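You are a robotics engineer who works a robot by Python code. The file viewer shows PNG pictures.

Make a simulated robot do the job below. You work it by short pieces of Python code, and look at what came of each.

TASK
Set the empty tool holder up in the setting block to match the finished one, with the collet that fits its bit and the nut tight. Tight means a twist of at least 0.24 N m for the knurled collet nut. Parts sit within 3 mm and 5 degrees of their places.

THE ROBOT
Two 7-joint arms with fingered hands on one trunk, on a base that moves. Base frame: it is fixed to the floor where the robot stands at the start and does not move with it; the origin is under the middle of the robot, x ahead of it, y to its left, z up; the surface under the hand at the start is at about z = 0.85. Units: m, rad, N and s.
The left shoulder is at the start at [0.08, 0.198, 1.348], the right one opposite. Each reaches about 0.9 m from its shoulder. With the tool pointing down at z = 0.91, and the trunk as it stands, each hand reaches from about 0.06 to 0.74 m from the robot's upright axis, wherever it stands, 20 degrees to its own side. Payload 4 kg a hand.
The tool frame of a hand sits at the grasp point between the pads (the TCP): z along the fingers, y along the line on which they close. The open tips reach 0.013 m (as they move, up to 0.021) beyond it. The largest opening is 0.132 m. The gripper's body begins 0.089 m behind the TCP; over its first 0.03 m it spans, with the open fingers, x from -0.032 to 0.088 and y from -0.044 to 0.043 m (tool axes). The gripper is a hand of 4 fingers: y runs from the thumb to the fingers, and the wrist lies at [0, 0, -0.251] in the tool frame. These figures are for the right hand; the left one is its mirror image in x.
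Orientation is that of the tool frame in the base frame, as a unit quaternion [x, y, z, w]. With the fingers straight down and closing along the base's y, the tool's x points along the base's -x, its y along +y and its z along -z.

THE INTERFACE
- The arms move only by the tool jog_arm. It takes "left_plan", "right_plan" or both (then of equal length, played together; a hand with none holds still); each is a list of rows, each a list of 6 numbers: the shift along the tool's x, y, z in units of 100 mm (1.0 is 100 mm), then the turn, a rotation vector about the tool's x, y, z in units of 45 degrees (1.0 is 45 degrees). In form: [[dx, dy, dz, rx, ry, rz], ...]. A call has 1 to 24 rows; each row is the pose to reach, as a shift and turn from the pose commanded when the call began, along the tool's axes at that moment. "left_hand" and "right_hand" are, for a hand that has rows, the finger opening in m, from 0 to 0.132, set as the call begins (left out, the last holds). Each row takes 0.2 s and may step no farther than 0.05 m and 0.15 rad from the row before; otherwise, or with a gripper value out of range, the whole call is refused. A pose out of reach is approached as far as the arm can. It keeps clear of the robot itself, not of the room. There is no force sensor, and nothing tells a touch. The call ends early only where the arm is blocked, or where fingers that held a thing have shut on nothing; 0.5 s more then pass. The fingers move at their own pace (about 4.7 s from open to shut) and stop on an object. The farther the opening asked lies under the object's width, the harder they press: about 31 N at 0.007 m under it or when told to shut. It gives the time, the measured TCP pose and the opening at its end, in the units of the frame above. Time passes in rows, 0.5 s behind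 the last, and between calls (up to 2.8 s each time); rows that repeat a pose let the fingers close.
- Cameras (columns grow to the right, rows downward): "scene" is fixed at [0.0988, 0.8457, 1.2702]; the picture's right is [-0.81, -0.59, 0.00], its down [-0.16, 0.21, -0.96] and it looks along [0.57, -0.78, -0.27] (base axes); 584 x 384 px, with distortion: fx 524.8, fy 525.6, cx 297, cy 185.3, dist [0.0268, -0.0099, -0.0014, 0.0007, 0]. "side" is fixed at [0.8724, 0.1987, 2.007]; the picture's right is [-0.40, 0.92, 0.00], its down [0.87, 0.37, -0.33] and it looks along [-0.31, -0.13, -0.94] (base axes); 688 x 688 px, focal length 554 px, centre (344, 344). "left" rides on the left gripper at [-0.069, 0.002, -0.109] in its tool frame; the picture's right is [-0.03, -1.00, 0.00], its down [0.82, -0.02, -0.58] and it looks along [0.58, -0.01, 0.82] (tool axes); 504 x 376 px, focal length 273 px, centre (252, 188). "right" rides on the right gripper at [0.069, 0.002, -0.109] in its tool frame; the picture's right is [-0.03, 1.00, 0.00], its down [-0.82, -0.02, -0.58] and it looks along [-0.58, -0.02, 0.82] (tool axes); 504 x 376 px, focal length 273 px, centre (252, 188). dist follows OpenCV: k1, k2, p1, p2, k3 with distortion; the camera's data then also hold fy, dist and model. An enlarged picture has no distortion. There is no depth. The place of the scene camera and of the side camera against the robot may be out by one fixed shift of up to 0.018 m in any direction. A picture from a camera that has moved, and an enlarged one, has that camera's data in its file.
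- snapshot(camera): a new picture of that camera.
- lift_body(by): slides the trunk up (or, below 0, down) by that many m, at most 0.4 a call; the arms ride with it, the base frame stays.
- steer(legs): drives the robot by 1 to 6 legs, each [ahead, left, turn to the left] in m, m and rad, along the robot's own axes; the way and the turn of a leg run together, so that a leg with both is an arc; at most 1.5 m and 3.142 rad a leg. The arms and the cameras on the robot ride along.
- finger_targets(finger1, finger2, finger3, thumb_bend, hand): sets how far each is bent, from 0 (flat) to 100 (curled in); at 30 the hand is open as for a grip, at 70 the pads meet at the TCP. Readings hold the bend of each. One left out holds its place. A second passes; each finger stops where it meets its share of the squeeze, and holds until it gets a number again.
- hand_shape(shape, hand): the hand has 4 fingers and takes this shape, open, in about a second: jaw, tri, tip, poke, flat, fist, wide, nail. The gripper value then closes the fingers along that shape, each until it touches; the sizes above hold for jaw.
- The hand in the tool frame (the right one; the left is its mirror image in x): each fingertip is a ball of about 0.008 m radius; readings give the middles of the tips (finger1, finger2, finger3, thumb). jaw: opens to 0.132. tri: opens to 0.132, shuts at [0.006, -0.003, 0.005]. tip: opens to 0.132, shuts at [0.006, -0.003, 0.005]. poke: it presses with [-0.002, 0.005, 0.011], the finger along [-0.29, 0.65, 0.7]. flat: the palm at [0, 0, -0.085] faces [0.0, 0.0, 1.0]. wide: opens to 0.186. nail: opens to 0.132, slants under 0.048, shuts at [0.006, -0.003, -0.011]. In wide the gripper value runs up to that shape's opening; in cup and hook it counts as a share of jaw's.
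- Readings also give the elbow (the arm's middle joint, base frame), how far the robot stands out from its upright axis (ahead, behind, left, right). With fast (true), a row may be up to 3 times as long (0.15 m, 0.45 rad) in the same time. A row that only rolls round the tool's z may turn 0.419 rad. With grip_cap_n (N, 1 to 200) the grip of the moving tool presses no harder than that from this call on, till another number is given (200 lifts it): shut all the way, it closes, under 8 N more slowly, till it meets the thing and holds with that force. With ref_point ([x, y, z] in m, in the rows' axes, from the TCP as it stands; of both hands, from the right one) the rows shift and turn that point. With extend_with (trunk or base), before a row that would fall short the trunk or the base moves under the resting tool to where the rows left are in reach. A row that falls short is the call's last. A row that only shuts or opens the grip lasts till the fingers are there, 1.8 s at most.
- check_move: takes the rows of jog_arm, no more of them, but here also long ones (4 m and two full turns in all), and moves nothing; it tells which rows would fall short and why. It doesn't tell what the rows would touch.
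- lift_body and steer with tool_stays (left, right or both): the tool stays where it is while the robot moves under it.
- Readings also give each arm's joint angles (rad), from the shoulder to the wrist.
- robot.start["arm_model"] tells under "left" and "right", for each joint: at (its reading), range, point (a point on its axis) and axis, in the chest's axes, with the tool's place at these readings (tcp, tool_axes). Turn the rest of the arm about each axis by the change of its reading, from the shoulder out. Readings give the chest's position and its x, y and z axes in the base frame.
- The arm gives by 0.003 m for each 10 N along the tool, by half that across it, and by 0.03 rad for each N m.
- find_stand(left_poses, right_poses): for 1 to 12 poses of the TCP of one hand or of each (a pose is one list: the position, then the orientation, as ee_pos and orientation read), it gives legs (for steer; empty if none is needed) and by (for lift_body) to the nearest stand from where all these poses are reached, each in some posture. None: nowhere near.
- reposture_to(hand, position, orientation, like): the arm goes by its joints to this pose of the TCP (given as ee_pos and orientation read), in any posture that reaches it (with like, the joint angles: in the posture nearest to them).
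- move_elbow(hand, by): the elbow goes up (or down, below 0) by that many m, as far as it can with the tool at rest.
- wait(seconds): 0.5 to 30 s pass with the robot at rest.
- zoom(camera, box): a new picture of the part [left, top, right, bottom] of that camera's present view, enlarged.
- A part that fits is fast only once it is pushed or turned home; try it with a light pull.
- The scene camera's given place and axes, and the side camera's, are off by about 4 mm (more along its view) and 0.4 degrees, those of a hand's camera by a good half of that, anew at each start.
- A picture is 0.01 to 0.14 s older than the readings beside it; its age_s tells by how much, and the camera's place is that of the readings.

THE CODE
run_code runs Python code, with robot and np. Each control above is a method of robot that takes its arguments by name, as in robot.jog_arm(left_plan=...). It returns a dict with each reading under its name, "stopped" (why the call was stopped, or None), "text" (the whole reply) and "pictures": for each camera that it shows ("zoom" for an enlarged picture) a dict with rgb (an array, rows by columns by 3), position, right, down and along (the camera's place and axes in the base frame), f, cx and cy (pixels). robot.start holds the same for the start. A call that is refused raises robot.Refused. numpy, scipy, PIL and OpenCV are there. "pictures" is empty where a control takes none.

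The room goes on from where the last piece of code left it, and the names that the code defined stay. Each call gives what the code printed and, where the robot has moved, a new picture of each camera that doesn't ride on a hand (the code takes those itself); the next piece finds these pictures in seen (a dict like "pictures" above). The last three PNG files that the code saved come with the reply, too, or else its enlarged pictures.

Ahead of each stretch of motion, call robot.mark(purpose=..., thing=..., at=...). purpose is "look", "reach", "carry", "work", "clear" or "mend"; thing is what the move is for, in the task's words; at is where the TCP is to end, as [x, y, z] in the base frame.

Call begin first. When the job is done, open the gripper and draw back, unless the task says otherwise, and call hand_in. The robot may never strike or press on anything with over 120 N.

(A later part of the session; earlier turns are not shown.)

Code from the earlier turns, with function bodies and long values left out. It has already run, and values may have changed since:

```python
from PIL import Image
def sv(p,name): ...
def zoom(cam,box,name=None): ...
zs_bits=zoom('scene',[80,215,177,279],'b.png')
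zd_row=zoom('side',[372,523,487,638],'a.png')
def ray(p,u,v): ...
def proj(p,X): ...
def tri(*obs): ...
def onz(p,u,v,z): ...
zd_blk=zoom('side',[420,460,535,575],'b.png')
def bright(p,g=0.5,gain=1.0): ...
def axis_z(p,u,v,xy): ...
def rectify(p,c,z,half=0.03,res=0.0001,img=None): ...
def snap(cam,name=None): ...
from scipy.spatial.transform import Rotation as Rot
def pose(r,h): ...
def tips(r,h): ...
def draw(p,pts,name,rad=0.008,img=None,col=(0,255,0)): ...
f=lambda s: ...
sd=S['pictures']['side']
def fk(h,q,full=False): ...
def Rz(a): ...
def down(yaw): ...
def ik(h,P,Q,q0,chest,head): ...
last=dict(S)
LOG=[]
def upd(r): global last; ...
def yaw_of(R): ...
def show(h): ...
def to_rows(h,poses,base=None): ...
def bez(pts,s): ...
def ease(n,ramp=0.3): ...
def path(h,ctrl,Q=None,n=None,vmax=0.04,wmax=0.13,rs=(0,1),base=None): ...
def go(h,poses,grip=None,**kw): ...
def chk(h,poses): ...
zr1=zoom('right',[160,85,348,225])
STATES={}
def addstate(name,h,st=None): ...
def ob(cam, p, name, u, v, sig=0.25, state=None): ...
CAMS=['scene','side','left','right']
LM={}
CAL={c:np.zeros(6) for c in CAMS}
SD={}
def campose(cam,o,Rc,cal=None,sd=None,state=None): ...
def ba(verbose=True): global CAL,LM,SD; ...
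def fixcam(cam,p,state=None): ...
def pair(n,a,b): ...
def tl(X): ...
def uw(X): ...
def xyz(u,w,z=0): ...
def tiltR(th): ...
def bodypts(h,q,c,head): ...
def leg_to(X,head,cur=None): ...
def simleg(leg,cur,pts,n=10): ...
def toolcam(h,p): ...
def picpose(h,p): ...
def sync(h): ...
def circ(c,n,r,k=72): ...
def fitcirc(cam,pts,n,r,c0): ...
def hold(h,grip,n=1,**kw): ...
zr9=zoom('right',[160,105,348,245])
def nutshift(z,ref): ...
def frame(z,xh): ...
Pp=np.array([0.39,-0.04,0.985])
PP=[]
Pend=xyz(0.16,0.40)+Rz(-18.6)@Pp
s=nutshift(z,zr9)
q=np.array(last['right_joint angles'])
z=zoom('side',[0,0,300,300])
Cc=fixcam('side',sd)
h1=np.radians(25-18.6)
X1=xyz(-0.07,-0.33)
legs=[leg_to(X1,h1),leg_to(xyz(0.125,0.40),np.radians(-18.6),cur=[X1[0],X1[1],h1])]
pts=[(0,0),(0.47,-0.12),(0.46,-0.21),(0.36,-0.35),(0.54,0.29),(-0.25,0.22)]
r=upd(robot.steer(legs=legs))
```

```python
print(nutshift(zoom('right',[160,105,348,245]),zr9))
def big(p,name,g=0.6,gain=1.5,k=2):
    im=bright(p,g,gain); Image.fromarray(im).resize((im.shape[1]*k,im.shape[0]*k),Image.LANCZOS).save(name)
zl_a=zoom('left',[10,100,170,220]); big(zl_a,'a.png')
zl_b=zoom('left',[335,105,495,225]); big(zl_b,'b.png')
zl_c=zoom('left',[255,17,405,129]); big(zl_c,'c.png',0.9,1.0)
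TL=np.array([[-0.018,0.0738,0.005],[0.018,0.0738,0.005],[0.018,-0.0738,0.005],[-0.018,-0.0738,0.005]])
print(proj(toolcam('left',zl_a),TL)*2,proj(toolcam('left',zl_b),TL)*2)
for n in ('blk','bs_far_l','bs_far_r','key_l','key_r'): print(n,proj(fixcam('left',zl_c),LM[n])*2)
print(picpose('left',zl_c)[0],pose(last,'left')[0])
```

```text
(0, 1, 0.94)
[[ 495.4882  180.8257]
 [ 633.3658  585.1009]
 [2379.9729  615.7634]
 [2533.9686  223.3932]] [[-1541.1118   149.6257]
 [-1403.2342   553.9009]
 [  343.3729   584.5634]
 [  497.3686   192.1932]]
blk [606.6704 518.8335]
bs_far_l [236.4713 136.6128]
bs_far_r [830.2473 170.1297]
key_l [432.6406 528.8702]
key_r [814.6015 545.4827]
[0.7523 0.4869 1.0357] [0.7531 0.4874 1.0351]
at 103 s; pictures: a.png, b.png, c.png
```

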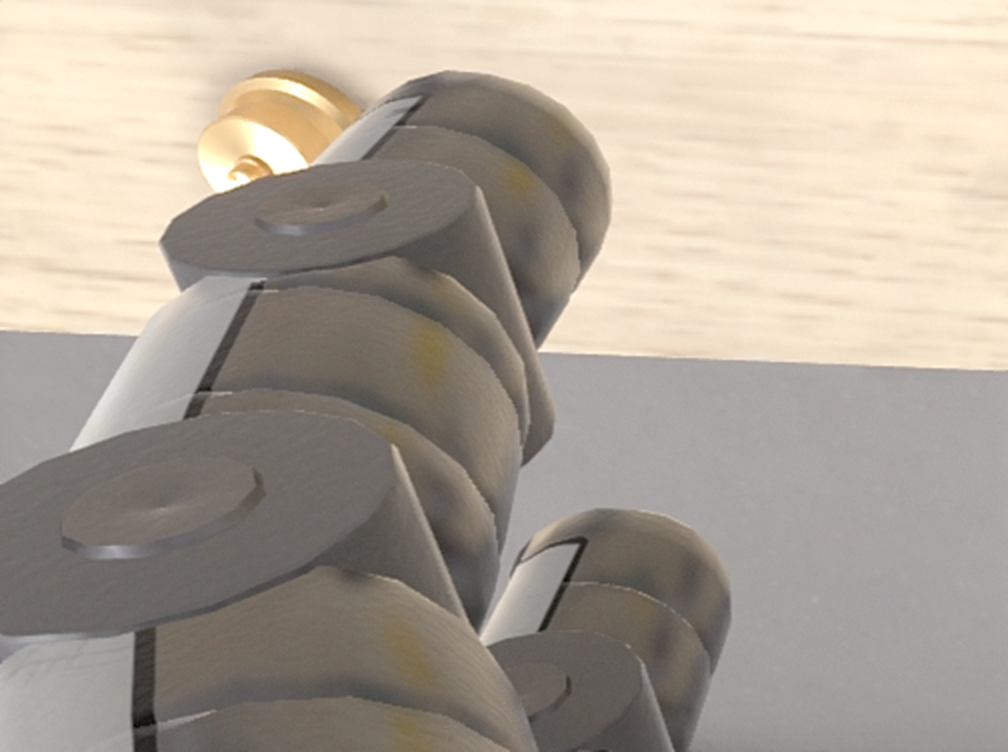

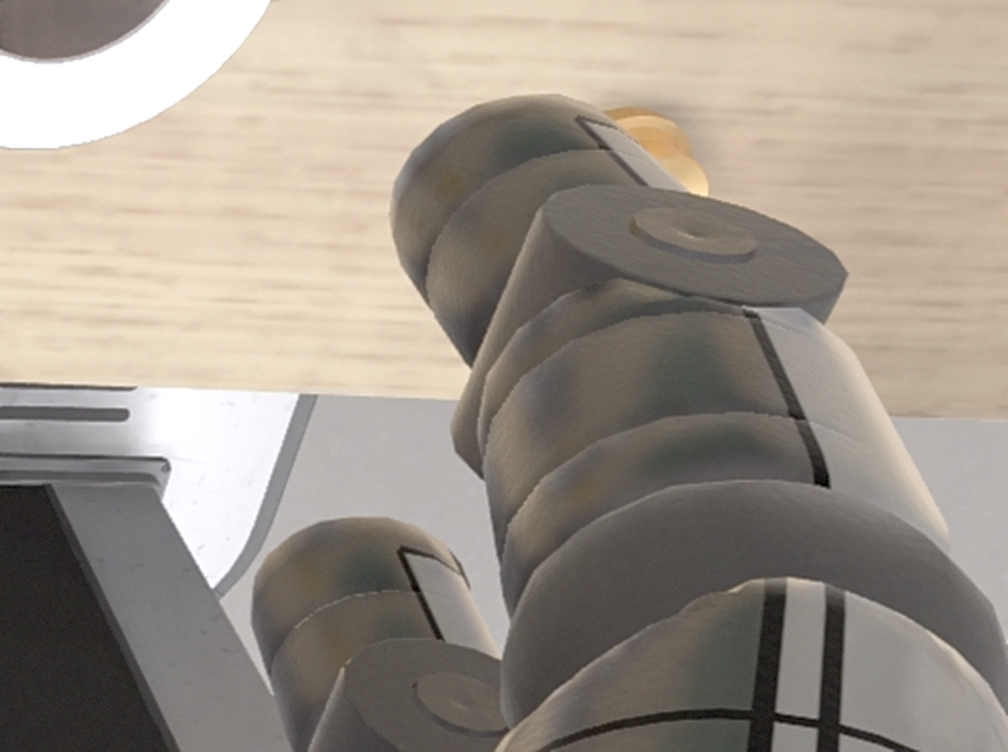

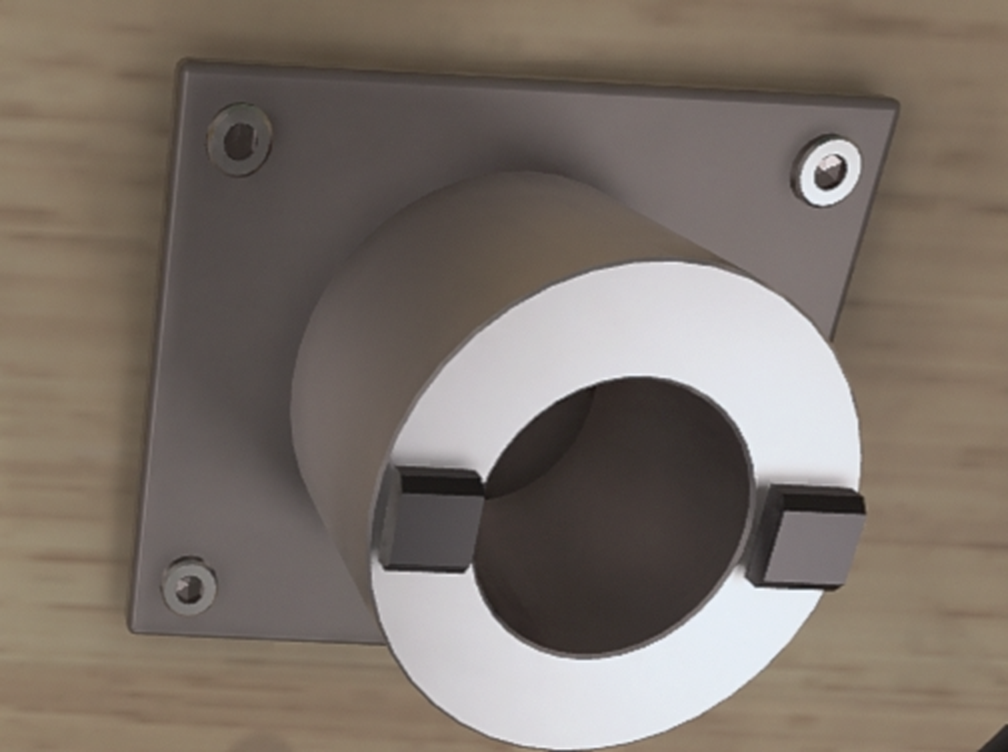

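```python
def picstate(name,h,p):
    P,R=picpose(h,p); STATES[name]=dict(h=h,p=P,R=R,tips=np.array(last[h+'_fingertips']))
P,R=picpose('right',zr1); STATES['R1'].update(p=P,R=R)
picstate('L1','left',zl_c)
for n,uv in (('bs_far_l',(239,139)),('bs_far_r',(830,171)),('bs_near_l',(189,587)),('key_l',(435,523)),('key_r',(812,548))): ob('left',zl_c,n,uv[0]/2,uv[1]/2,0.25,'L1')
ob('side',zd_blk,'bs_near_l',484,357)
ba(False); print({c:(CAL[c]*1000).round(1) for c in CAMS},LM['hold'],LM['blk'],(SD['L1']*1000).round(1))
CMD={}
def setcmd(h):
    P,R=picpose(h,snap(h)); p,R2=pose(last,h); CMD[h]=((P+p)/2,Rot.from_matrix([R,R2]).mean().as_matrix())
setcmd('left');setcmd('right')
def plan(h,ctrl,Q=None,**kw): return path(h,ctrl,Q,base=CMD[h],**kw)
def run(h,poses,grip=None,**kw):
    a={h+'_plan':to_rows(h,poses,CMD[h])}
    if grip is not None: a[h+'_hand']=grip
    r=upd(robot.jog_arm(**a,**kw)); show(h)
    if r['stopped']: setcmd(h)
    else: CMD[h]=(np.array(poses[-1][0],float),poses[-1][1])
    P,R=picpose(h,snap(h)); print('   pic-cmd mm',((P-CMD[h][0])*1000).round(1),'rot deg',np.degrees(Rot.from_matrix(R@CMD[h][1].T).as_rotvec()).round(2))
    return r
def ok(h,poses):
    r=robot.check_move(**{h+'_plan':to_rows(h,poses,CMD[h])}); print(r['text']); return 'every row' in r['text']
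def dnb(psi): return down(psi-18.6)
H=LM['hold']
pp=plan('left',[xyz(0.65,0.567,1.04),[H[0],H[1],1.04],[H[0],H[1],1.008]],dnb(0),n=16)
if ok('left',pp):
    robot.mark(purpose='reach',thing='empty tool holder',at=[float(H[0]),float(H[1]),0.959])
    r=run('left',pp,grip=0.034)
    zl2=zoom('left',[160,80,348,220]); draw(toolcam('left',zl2),np.array(last['left_fingertips']),'a.png')
    zl2b=zoom('left',[196,95,308,179]); big(zl2b,'b.png')
    zs2=zoom('scene',[60,160,170,233]); draw(fixcam('scene',zs2),tips(last,'left'),'c.png')
```

```text
{'scene': array([-4.4, 13.6,  4.6,  4.8,  5.7, -0.1]), 'side': array([-0.8,  8.3,  9.1,  3.6, -1.7,  1.8]), 'left': array([ 0.1,  0.2, -0.6,  0.1,  0. , -0.5]), 'right': array([-0.9, -1.2,  2.1,  1.2, -0.3,  0.2])} [0.9332 0.2831 0.9784] [0.7348 0.4137 0.9242] [-0.  -0.   0.1  0.1 -0.2  0.2]
every row is in reach
left fingertips at the last pose, as now bent (base frame): [[0.971, 0.347, 1.007], [0.937, 0.358, 1.006], [0.89, 0.218, 1.006], [0.924, 0.207, 1.006]]
left t 107.3 stopped None pos [0.9307 0.2826 1.0105] yaw -18.64 zaxis [ 0.0043  0.0013 -1.    ] w 0.0334
   q [-0.079, 0.801, 0.501, 0.342, 0.663, -2.009, 2.299] bend [60.0, 60.0, 60.0, 60.0] tips [[-0.0182, 0.0248, 0.005], [0.0176, 0.0246, 0.0049], [0.0184, -0.0239, 0.0047], [-0.0182, -0.0259, 0.0058]] chest [0.2383, 0.3431, 1.4047]
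   pic-cmd mm [-2.3 -0.3  3. ] rot deg [ 0.2  -0.05  0.12]
at 107 s; pictures: scene, side, a.png, b.png, c.png
```

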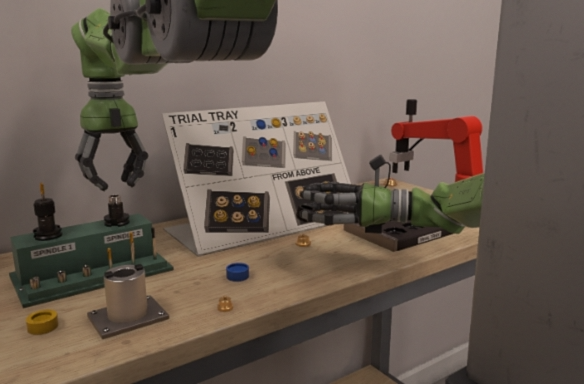

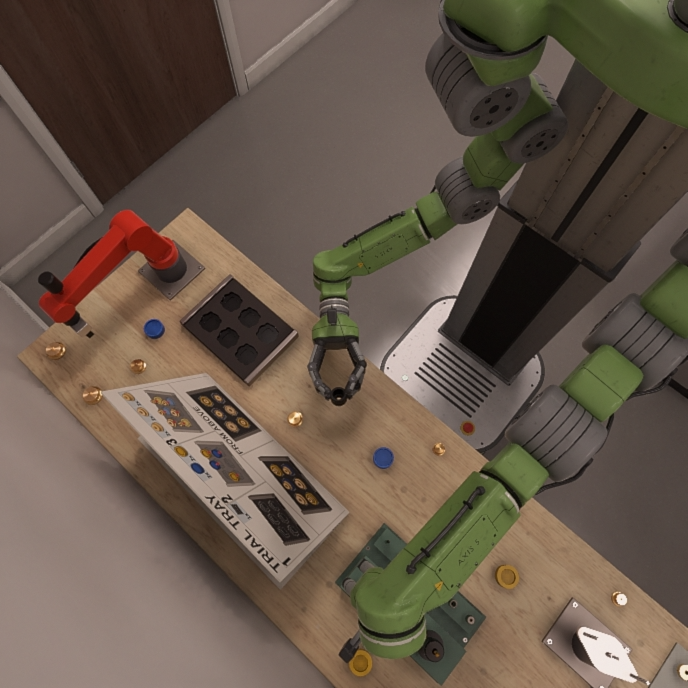

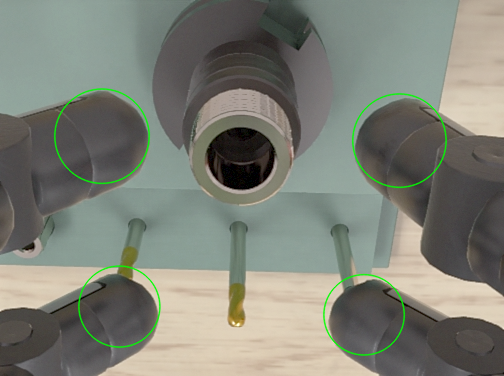

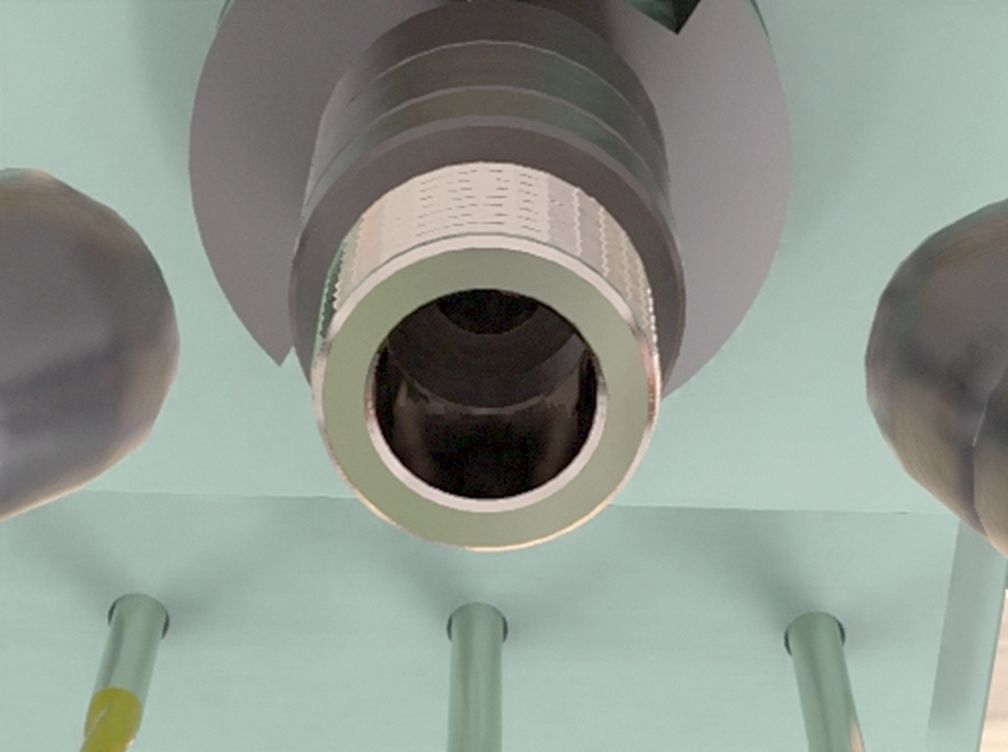

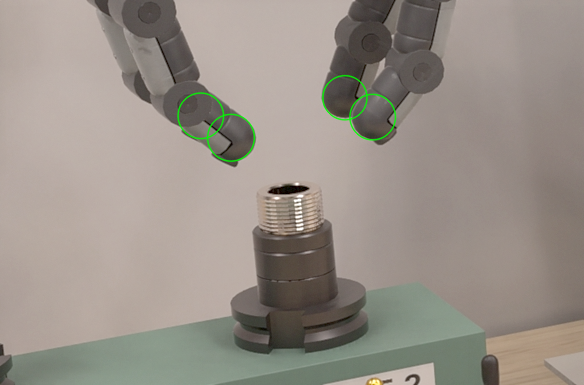

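```python
picstate('L2','left',zl2b)
ob('left',zl2b,'hold',486/2,399/2,0.2,'L2'); ob('left',zl2,'bit_l',237,320,0.4,'L2')
for n,uv in (('hole_s',(139,617)),('hole_l',(477,627)),('hole_k',(815,636))): ob('left',zl2b,n,uv[0]/2,uv[1]/2,0.25,'L2')
pair('hole_k',(zs_bits,450,265),(zd_row,86,111)); ob('side',zd_row,'hole_l',182,201); ob('side',zd_row,'hole_s',279,292)
for i,uv in ((1,(232,139)),(2,(372,119)),(3,(344,98))): ob('scene',zs2,('L2',i),*uv,0.5)
ba(False); print({c:(CAL[c]*1000).round(1) for c in CAMS},(SD['L2']*1000).round(1))
for n in ('hold','blk','bit_l','hole_l','hole_s','hole_k','col_a'): print(n,LM[n],uw(LM[n]))
P,R=picpose('left',zl2b)
A=toolcam('left',zl2b); up=R.T@[0,0,1.]
o,d=ray(A,243,199.5); t=((LM['hold'][2]-P[2])-o@up)/(d@up); X=o+d*t; print('holder top in tool',X,'world',P+R@X)
Aw=fixcam('left',zl2b)
print('flange dia',np.linalg.norm(onz(Aw,190/2,150/2,0.9375)-onz(Aw,792/2,165/2,0.9375)),'body',np.linalg.norm(onz(Aw,289/2,300/2,0.965)-onz(Aw,686/2,305/2,0.965)),'thread',np.linalg.norm(onz(Aw,312/2,385/2,0.977)-onz(Aw,661/2,390/2,0.977)),'bore',np.linalg.norm(onz(Aw,373/2,392/2,0.9775)-onz(Aw,599/2,396/2,0.9775)))
print('bit dia',np.linalg.norm(onz(Aw,451/2,630/2,0.869)-onz(Aw,503/2,631/2,0.869)),'hole',np.linalg.norm(onz(Aw,446/2,627/2,0.869)-onz(Aw,508/2,628/2,0.869)))
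zr11=zoom('right',[120,30,260,135]); big(zr11,'a.png',0.8,1.2)
```

```text
{'scene': array([-4.3, 13.9,  3.9,  5.5,  5.5,  0.9]), 'side': array([-0.3,  7.5,  8.4,  2.8, -2. ,  1.8]), 'left': array([-0.1,  0.2, -0.8,  0.4, -0.5, -0.5]), 'right': array([-0.9, -1.2,  2.1,  1.2, -0.3,  0.2])} [ 0.1 -0.  -0.2  0.3 -0.5 -0. ]
hold [0.9333 0.2835 0.9794] [0.7942 0.5664 0.9794]
blk [0.735  0.414  0.9248] [0.5646 0.6268 0.9248]
bit_l [0.858  0.309  0.9316] [0.7146 0.5665 0.9316]
hole_l [0.8575 0.3095 0.871 ] [0.714  0.5668 0.871 ]
hole_s [0.8705 0.3473 0.8709] [0.7142 0.6068 0.8709]
hole_k [0.8443 0.2715 0.8705] [0.7136 0.5266 0.8705]
col_a [0.8833 0.3852 0.8865] [0.7143 0.6468 0.8865]
holder top in tool [-0.0019  0.0012  0.0317] world [0.9331 0.2835 0.9794]
flange dia 0.04666782819694059 body 0.027148452176474762 thread 0.022527927638146095 bore 0.014562974697818464
bit dia 0.006232345851016309 hole 0.007424487619935225
at 107 s; pictures: a.png
```

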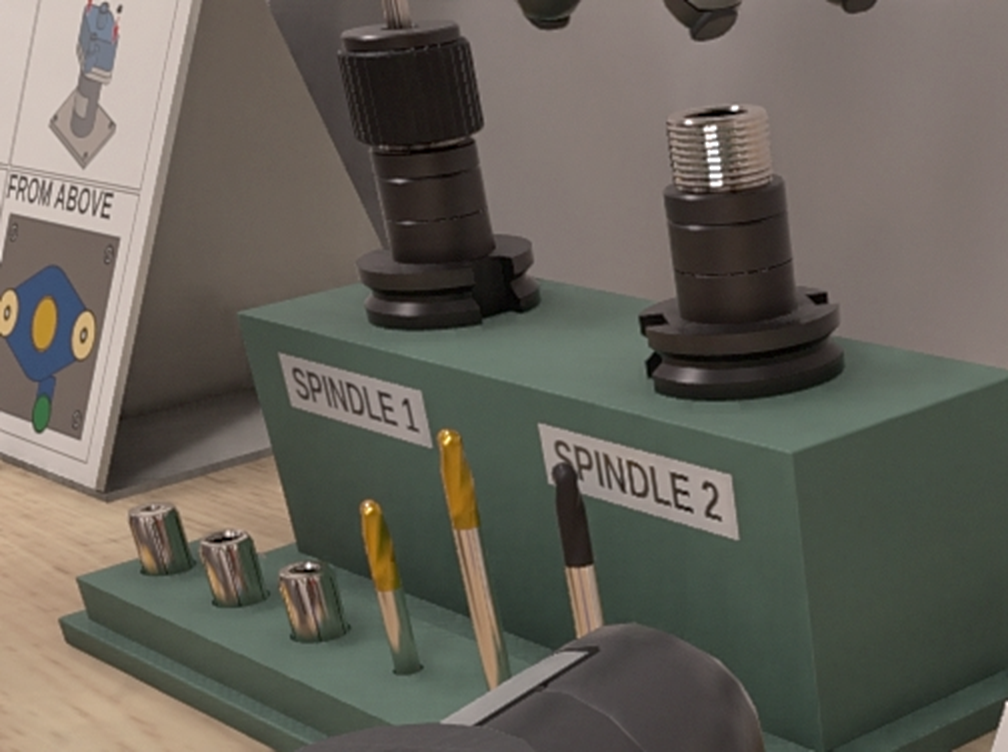

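```python
def rebase(h):
    P,R=picpose(h,snap(h)); CMD[h]=(P,CMD[h][1]); return P,R
rebase('left')
H=LM['hold']; Qh=dnb(0)
T=np.array([H[0],H[1],0.956])-Qh@np.array([-0.018,0,0.005])
pp=plan('left',[[T[0],T[1],1.005],[T[0],T[1],0.995],T],Qh,n=8)
robot.mark(purpose='reach',thing='empty tool holder',at=[float(v) for v in T])
r=run('left',pp,grip=0.040)
zl3=zoom('left',[160,60,348,200]); draw(toolcam('left',zl3),np.array(last['left_fingertips']),'a.png')
zs3=zoom('scene',[70,175,160,235]); big(zs3,'b.png')
zr11=zoom('right',[180,30,260,90]); big(zr11,'c.png',0.7,1.3)
P,R=picpose('left',zl3); print('holder top in tool',R.T@(H-P),proj(toolcam('left',zl3),R.T@(H-P)))
```

```text
left t 109.1 stopped stopped in row 7 (right hand): the arm was blocked; the commanded pose is now the measured one pos [0.9171 0.2881 0.9754] yaw -18.64 zaxis [ 0.0023  0.0016 -1.    ] w 0.0382
   q [-0.079, 0.693, 0.536, 0.38, 0.637, -1.958, 2.271] bend [58.0, 58.0, 58.0, 59.0] tips [[-0.0188, 0.0284, 0.0045], [0.0178, 0.0277, 0.0046], [0.0179, -0.0286, 0.0052], [-0.0175, -0.0274, 0.0063]] chest [0.238, 0.3431, 1.4047]
   pic-cmd mm [-0.5 -0.1 -0. ] rot deg [0.   0.05 0.03]
holder top in tool [-0.0177  0.0013 -0.004 ] [241.281  218.7231]
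at 109 s; pictures: scene, side, a.png, b.png, c.png
```

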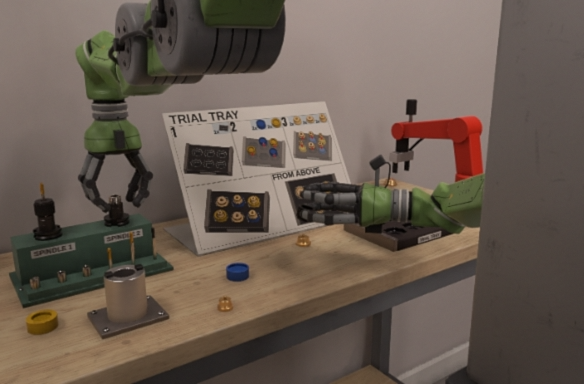

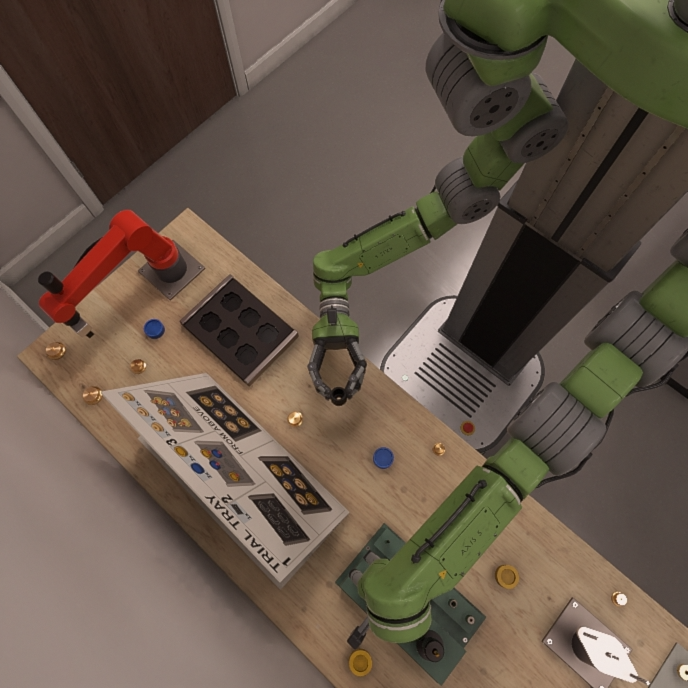

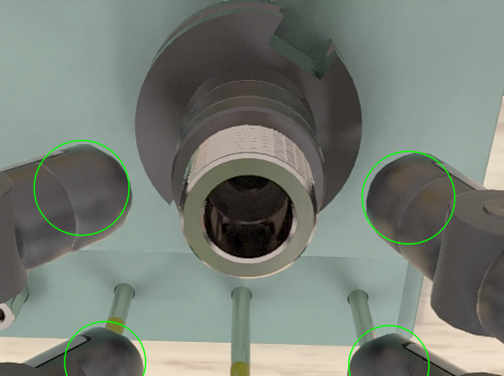

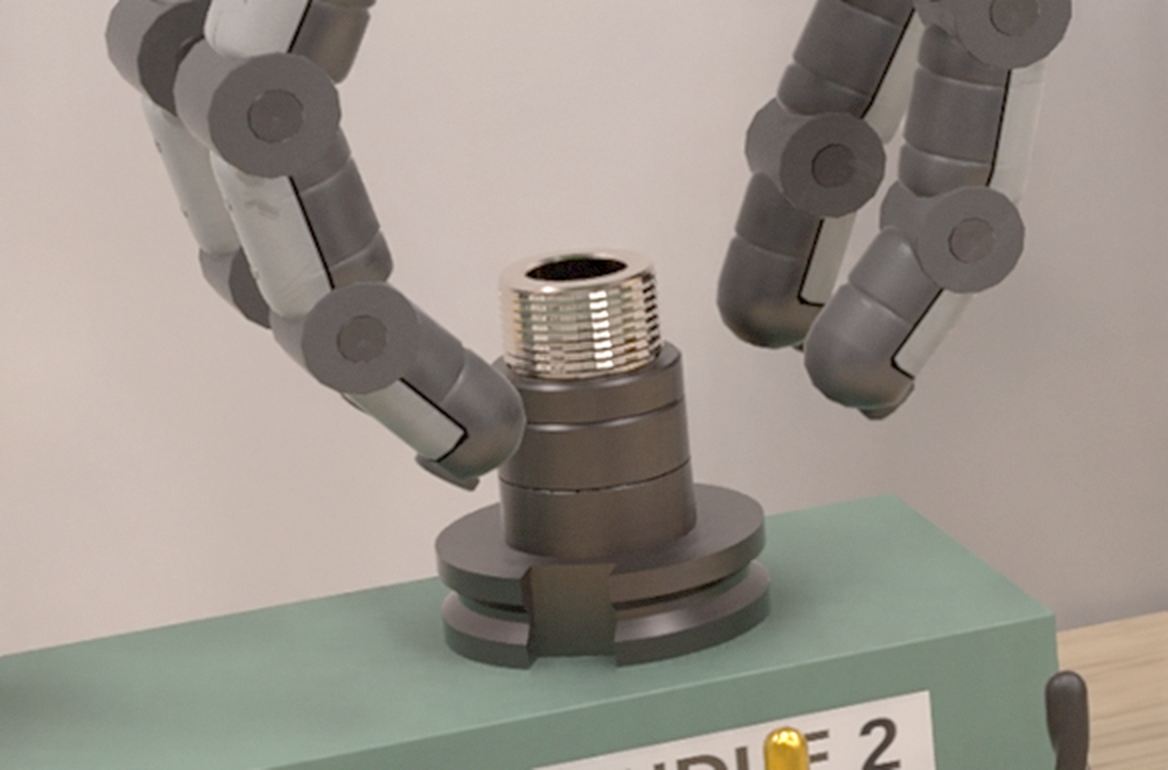

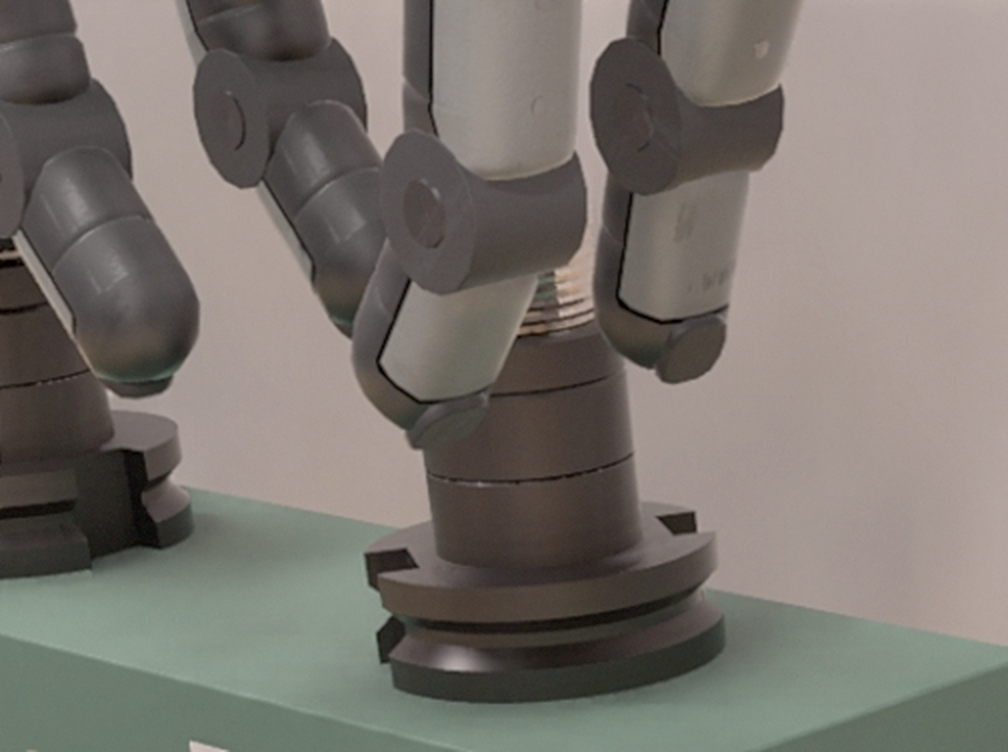

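```python
setcmd('right'); P0,R0=CMD['right']
c=np.r_[last['chest position'][:2],0]; Rb=Rz(np.degrees(last['robot x, y, heading'][2]))
W0=P0-0.251*R0[:,2]; print(Rb.T@(W0-c))
Q1=Rb@frame([np.sin(np.radians(30)),np.cos(np.radians(30)),0.0],[0,0,1])
rv=Rot.from_matrix(Q1@R0.T).as_rotvec(); PP=[]
for e in ease(9):
    Wp=bez([W0,c+Rb@np.array([0.35,-0.335,W0[2]]),c+Rb@np.array([0.378,-0.26,W0[2]])],e); Qq=Rot.from_rotvec(rv*e).as_matrix()@R0; PP.append((Wp+0.251*Qq[:,2],Qq))
print([uw(p).round(3) for p,_ in PP])
if ok('right',PP):
    robot.mark(purpose='mend',thing='knurled collet nut',at=[float(v) for v in PP[-1][0]])
    r=run('right',PP); print(fk('right',last['right_joint angles'],True)[2][2:4])
    pr=snap('right','a.png'); print(nutshift(zoom('right',[160,105,348,245]),zr9))
    zl3=zoom('left',[160,60,348,200]); draw(toolcam('left',zl3),np.array(last['left_fingertips']),'b.png'); print(picpose('left',zl3)[0])
```

```text
[ 0.2738 -0.304   0.9744]
[array([0.576, 0.276, 0.972]), array([0.584, 0.277, 0.973]), array([0.596, 0.281, 0.973]), array([0.606, 0.29 , 0.973]), array([0.614, 0.304, 0.974]), array([0.618, 0.323, 0.974]), array([0.62 , 0.344, 0.974]), array([0.62 , 0.359, 0.974]), array([0.62 , 0.365, 0.974])]
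every row is in reach
right fingertips at the last pose, as now bent (base frame): [[0.72, 0.137, 0.992], [0.72, 0.137, 0.956], [0.694, 0.166, 0.956], [0.694, 0.167, 0.993]]
right t 111.8 stopped None pos [0.7048 0.1494 0.9751] yaw -23.95 zaxis [0.742  0.6704 0.0016] w 0.0239
   q [0.215, -0.44, 0.848, 0.817, 2.126, -1.518, 0.075] bend [63.0, 63.0, 63.0, 63.0] tips [[0.0179, 0.0204, 0.0054], [-0.0182, 0.0204, 0.0059], [-0.0179, -0.02, 0.0049], [0.0187, -0.0198, 0.0053]] chest [0.2386, 0.343, 1.4047]
   pic-cmd mm [1.4 2.9 2.2] rot deg [-0.09 -0.18 -0.05]
[[ 0.0076 -0.183  -0.1518]
 [ 0.1053 -0.2042 -0.2915]]
(0, 2, 0.9)
[0.9164 0.288  0.9752]
at 112 s; pictures: scene, side, a.png, b.png
```

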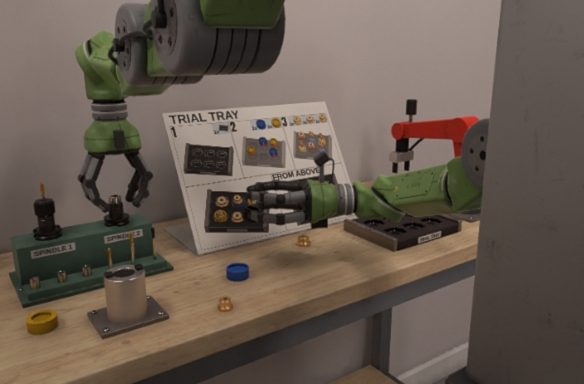

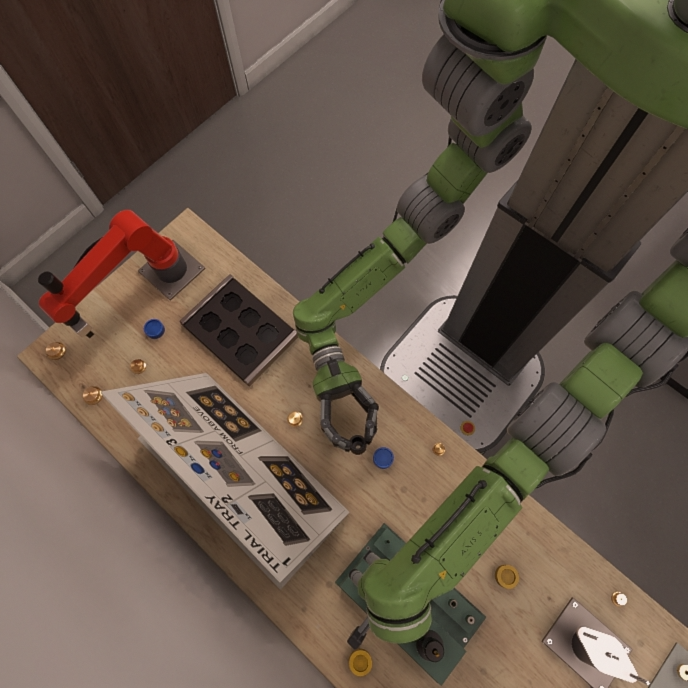

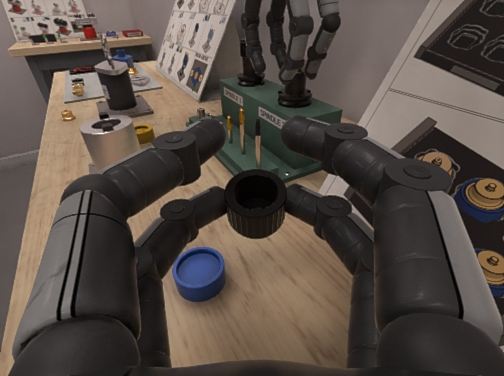

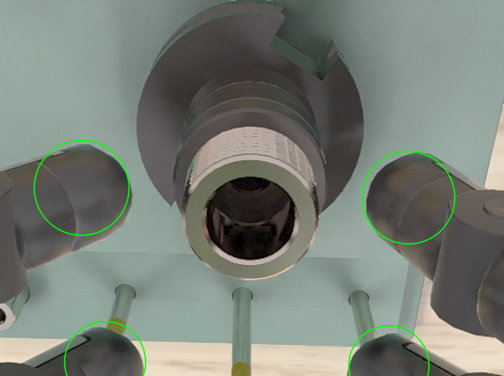

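```python
P,R=rebase('left'); CMD['left']=(P,Qh)
T=np.array([P[0],P[1],0.9605])
robot.mark(purpose='reach',thing='empty tool holder',at=[float(v) for v in T])
r=run('left',plan('left',[T],Qh,n=3))
if not r['stopped']:
    r=run('left',[CMD['left']],grip=0.019)
zl4=zoom('left',[160,60,348,200]); draw(toolcam('left',zl4),np.array(last['left_fingertips']),'a.png')
zs4=zoom('scene',[70,175,160,235]); big(zs4,'b.png')
zr12=zoom('right',[250,50,330,110]); big(zr12,'c.png',0.7,1.3)
```

```text
left t 112.7 stopped None pos [0.9157 0.287  0.9607] yaw -18.64 zaxis [ 0.0023  0.0016 -1.    ] w 0.0382
   q [-0.079, 0.705, 0.489, 0.379, 0.613, -1.909, 2.244] bend [58.0, 58.0, 58.0, 59.0] tips [[-0.0188, 0.0284, 0.0045], [0.0178, 0.0277, 0.0046], [0.0179, -0.0286, 0.0052], [-0.0175, -0.0274, 0.0063]] chest [0.2388, 0.3429, 1.4047]
   pic-cmd mm [1.  1.4 0. ] rot deg [ 0.1  -0.03  0.13]
left t 113.8 stopped None pos [0.9156 0.2871 0.9603] yaw -18.64 zaxis [ 0.0023  0.0016 -1.    ] w 0.0195
   q [-0.079, 0.705, 0.489, 0.379, 0.613, -1.909, 2.244] bend [64.0, 72.0, 72.0, 63.0] tips [[-0.0179, 0.0182, 0.0055], [0.0192, 0.0055, -0.0006], [0.0176, -0.0059, 0.001], [-0.0185, -0.0181, 0.0048]] chest [0.2402, 0.342, 1.4049]
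   pic-cmd mm [ 0.9  1.5 -0.4] rot deg [ 0.13 -0.01  0.09]
at 114 s; pictures: scene, side, a.png, b.png, c.png
```

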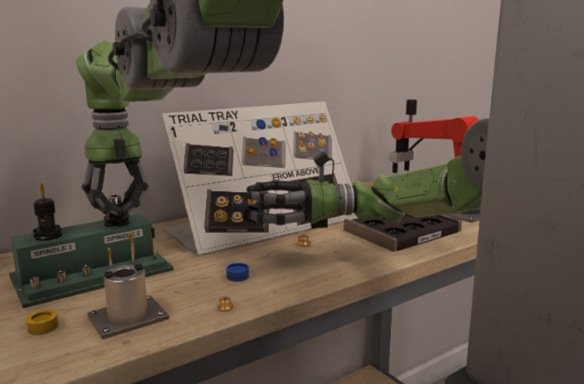

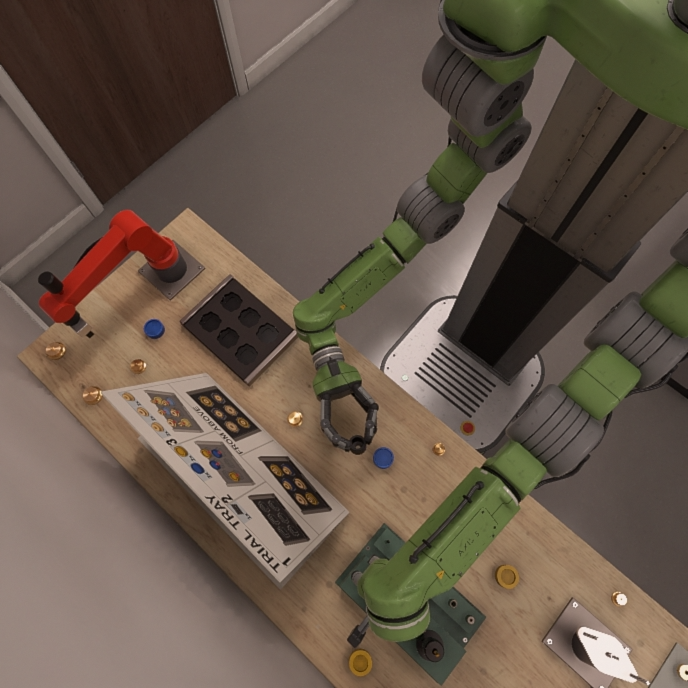

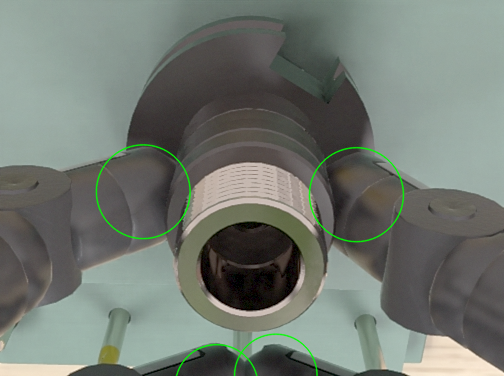

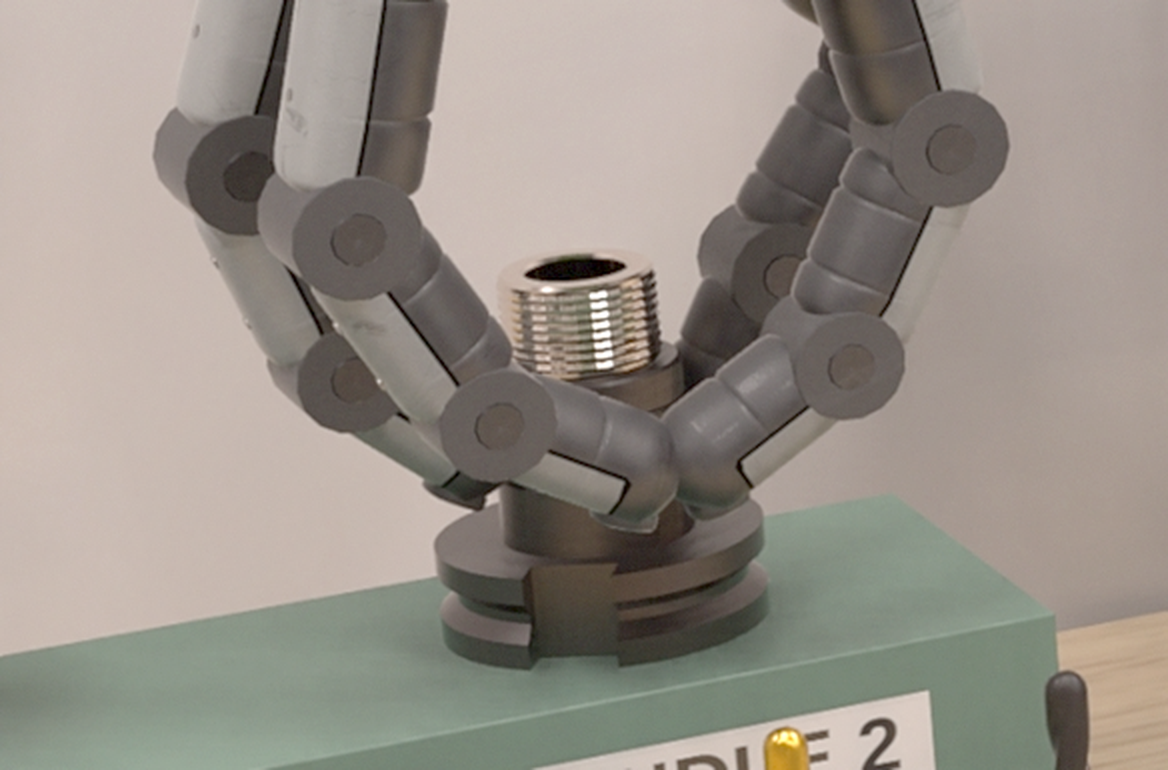

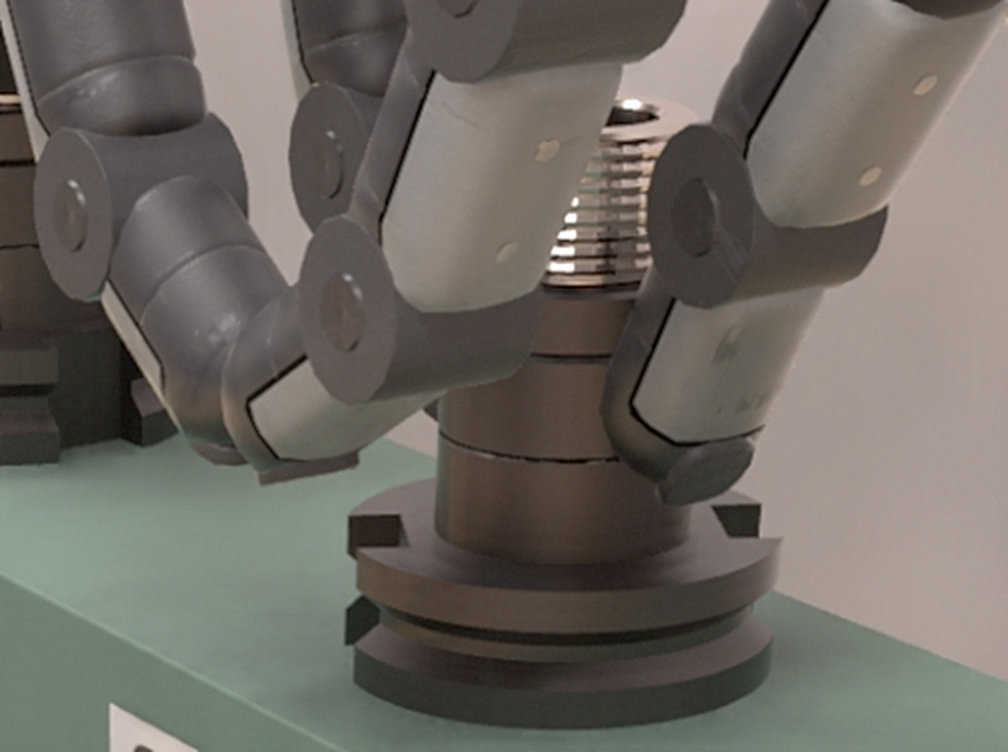

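```python
P=CMD['left'][0]; Pg=picpose('left',zl4)
robot.mark(purpose='carry',thing='empty tool holder',at=[0.731,0.432,0.961])
r=run('left',plan('left',[P+[0,0,0.07]],Qh,n=8))
zl5=zoom('left',[160,60,348,200]); draw(toolcam('left',zl5),np.array(last['left_fingertips']),'a.png')
zs5=zoom('scene',[50,140,180,226]); big(zs5,'b.png')
zr13=zoom('right',[220,0,370,112]); big(zr13,'c.png',0.7,1.3)
```

```text
left t 115.8 stopped None pos [0.9159 0.2876 1.031 ] yaw -18.53 zaxis [ 0.0043  0.0013 -1.    ] w 0.018
   q [-0.079, 0.668, 0.714, 0.332, 0.723, -2.112, 2.356] bend [64.0, 64.0, 65.0, 65.0] tips [[-0.0183, 0.017, 0.0055], [0.0177, 0.0184, 0.005], [0.0179, -0.017, 0.0049], [-0.0178, -0.0175, 0.0045]] chest [0.24, 0.342, 1.4049]
   pic-cmd mm [ 1.2  0.9 -0.9] rot deg [ 0.08 -0.18  0.19]
at 116 s; pictures: scene, side, a.png, b.png, c.png
```

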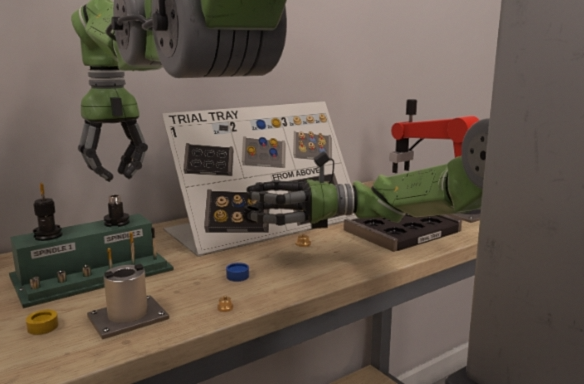

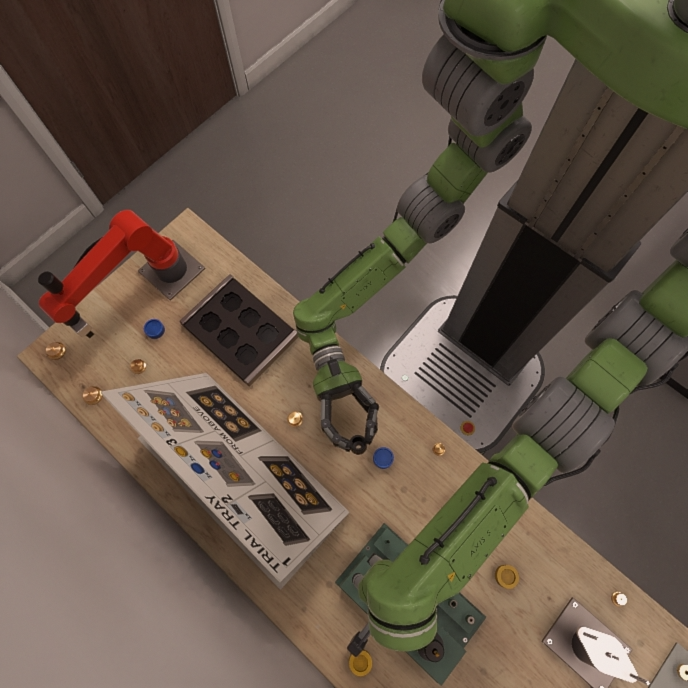

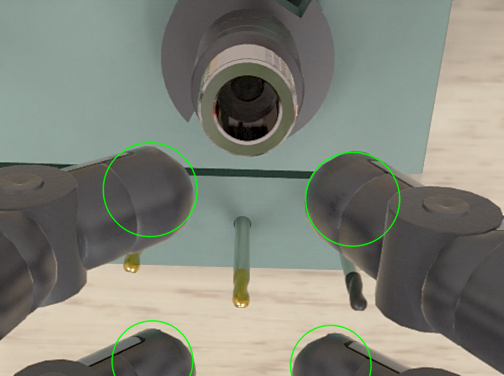

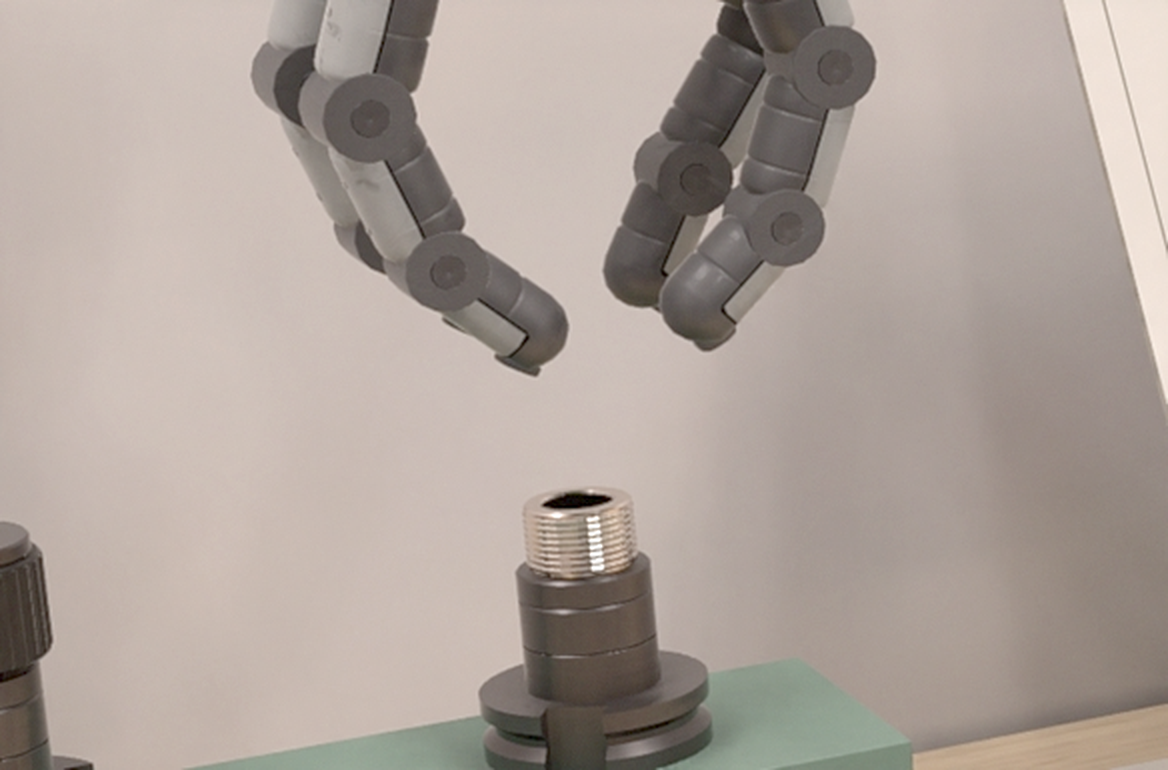

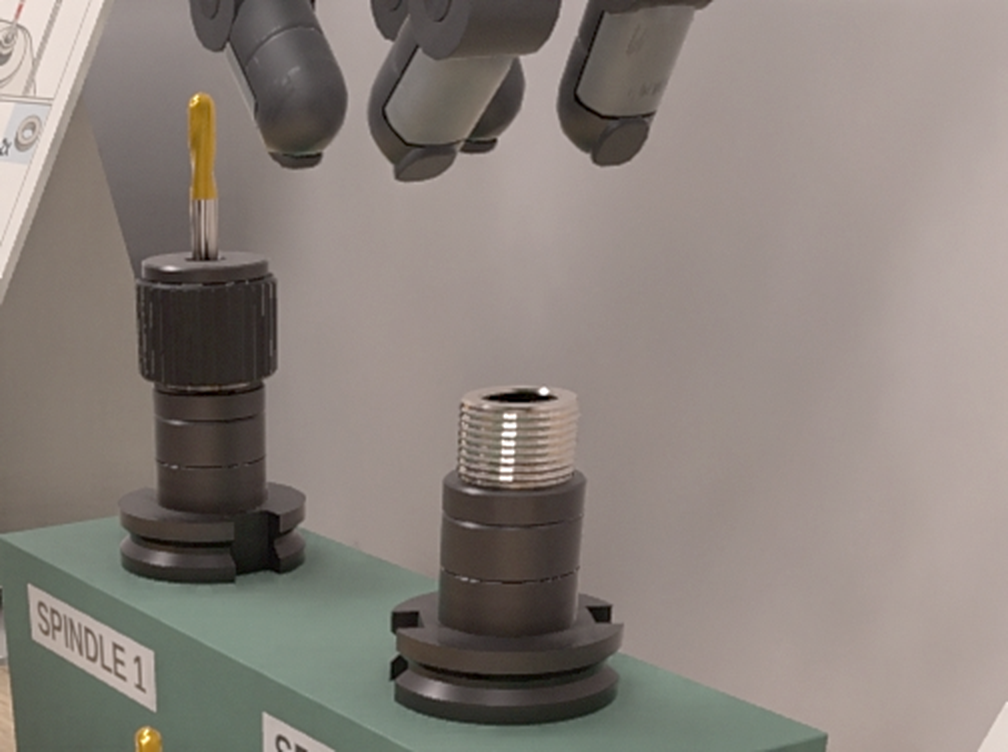

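```python
P=CMD['left'][0]; T=P-[0,0,0.0715]
robot.mark(purpose='mend',thing='empty tool holder',at=[float(v) for v in T])
r=run('left',plan('left',[T],Qh,n=9),grip=0.038)
zl4=zoom('left',[160,60,348,200]); draw(toolcam('left',zl4),np.array(last['left_fingertips']),'a.png')
if not r['stopped']:
    r=run('left',[CMD['left']]*2,grip=0.008)
zl4=zoom('left',[160,60,348,200]); draw(toolcam('left',zl4),np.array(last['left_fingertips']),'b.png')
zr12=zoom('right',[250,50,330,110]); big(zr12,'c.png',0.7,1.3)
```

```text
left t 118.1 stopped None pos [0.9159 0.2881 0.9601] yaw -18.53 zaxis [ 0.0023  0.0017 -1.    ] w 0.0372
   q [-0.079, 0.709, 0.492, 0.37, 0.611, -1.904, 2.244] bend [59.0, 59.0, 59.0, 59.0] tips [[-0.0186, 0.027, 0.0047], [0.0184, 0.0266, 0.0052], [0.0184, -0.0273, 0.0054], [-0.0186, -0.0275, 0.0044]] chest [0.2393, 0.3428, 1.404]
   pic-cmd mm [ 0.1 -0.7 -0.7] rot deg [ 0.1  -0.04  0.22]
left t 119.5 stopped None pos [0.9169 0.2887 0.9591] yaw -18.53 zaxis [ 0.0023  0.0017 -1.    ] w 0.0154
   q [-0.079, 0.709, 0.49, 0.37, 0.611, -1.904, 2.243] bend [64.0, 73.0, 72.0, 65.0] tips [[-0.0176, 0.0185, 0.0054], [0.0174, 0.0039, 0.0004], [0.0186, -0.0051, 0.001], [-0.0183, -0.0161, 0.0042]] chest [0.2396, 0.3424, 1.404]
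   pic-cmd mm [-0.8  0.1  0.4] rot deg [ 0.27 -0.01  0.11]
at 120 s; pictures: scene, side, a.png, b.png, c.png
```

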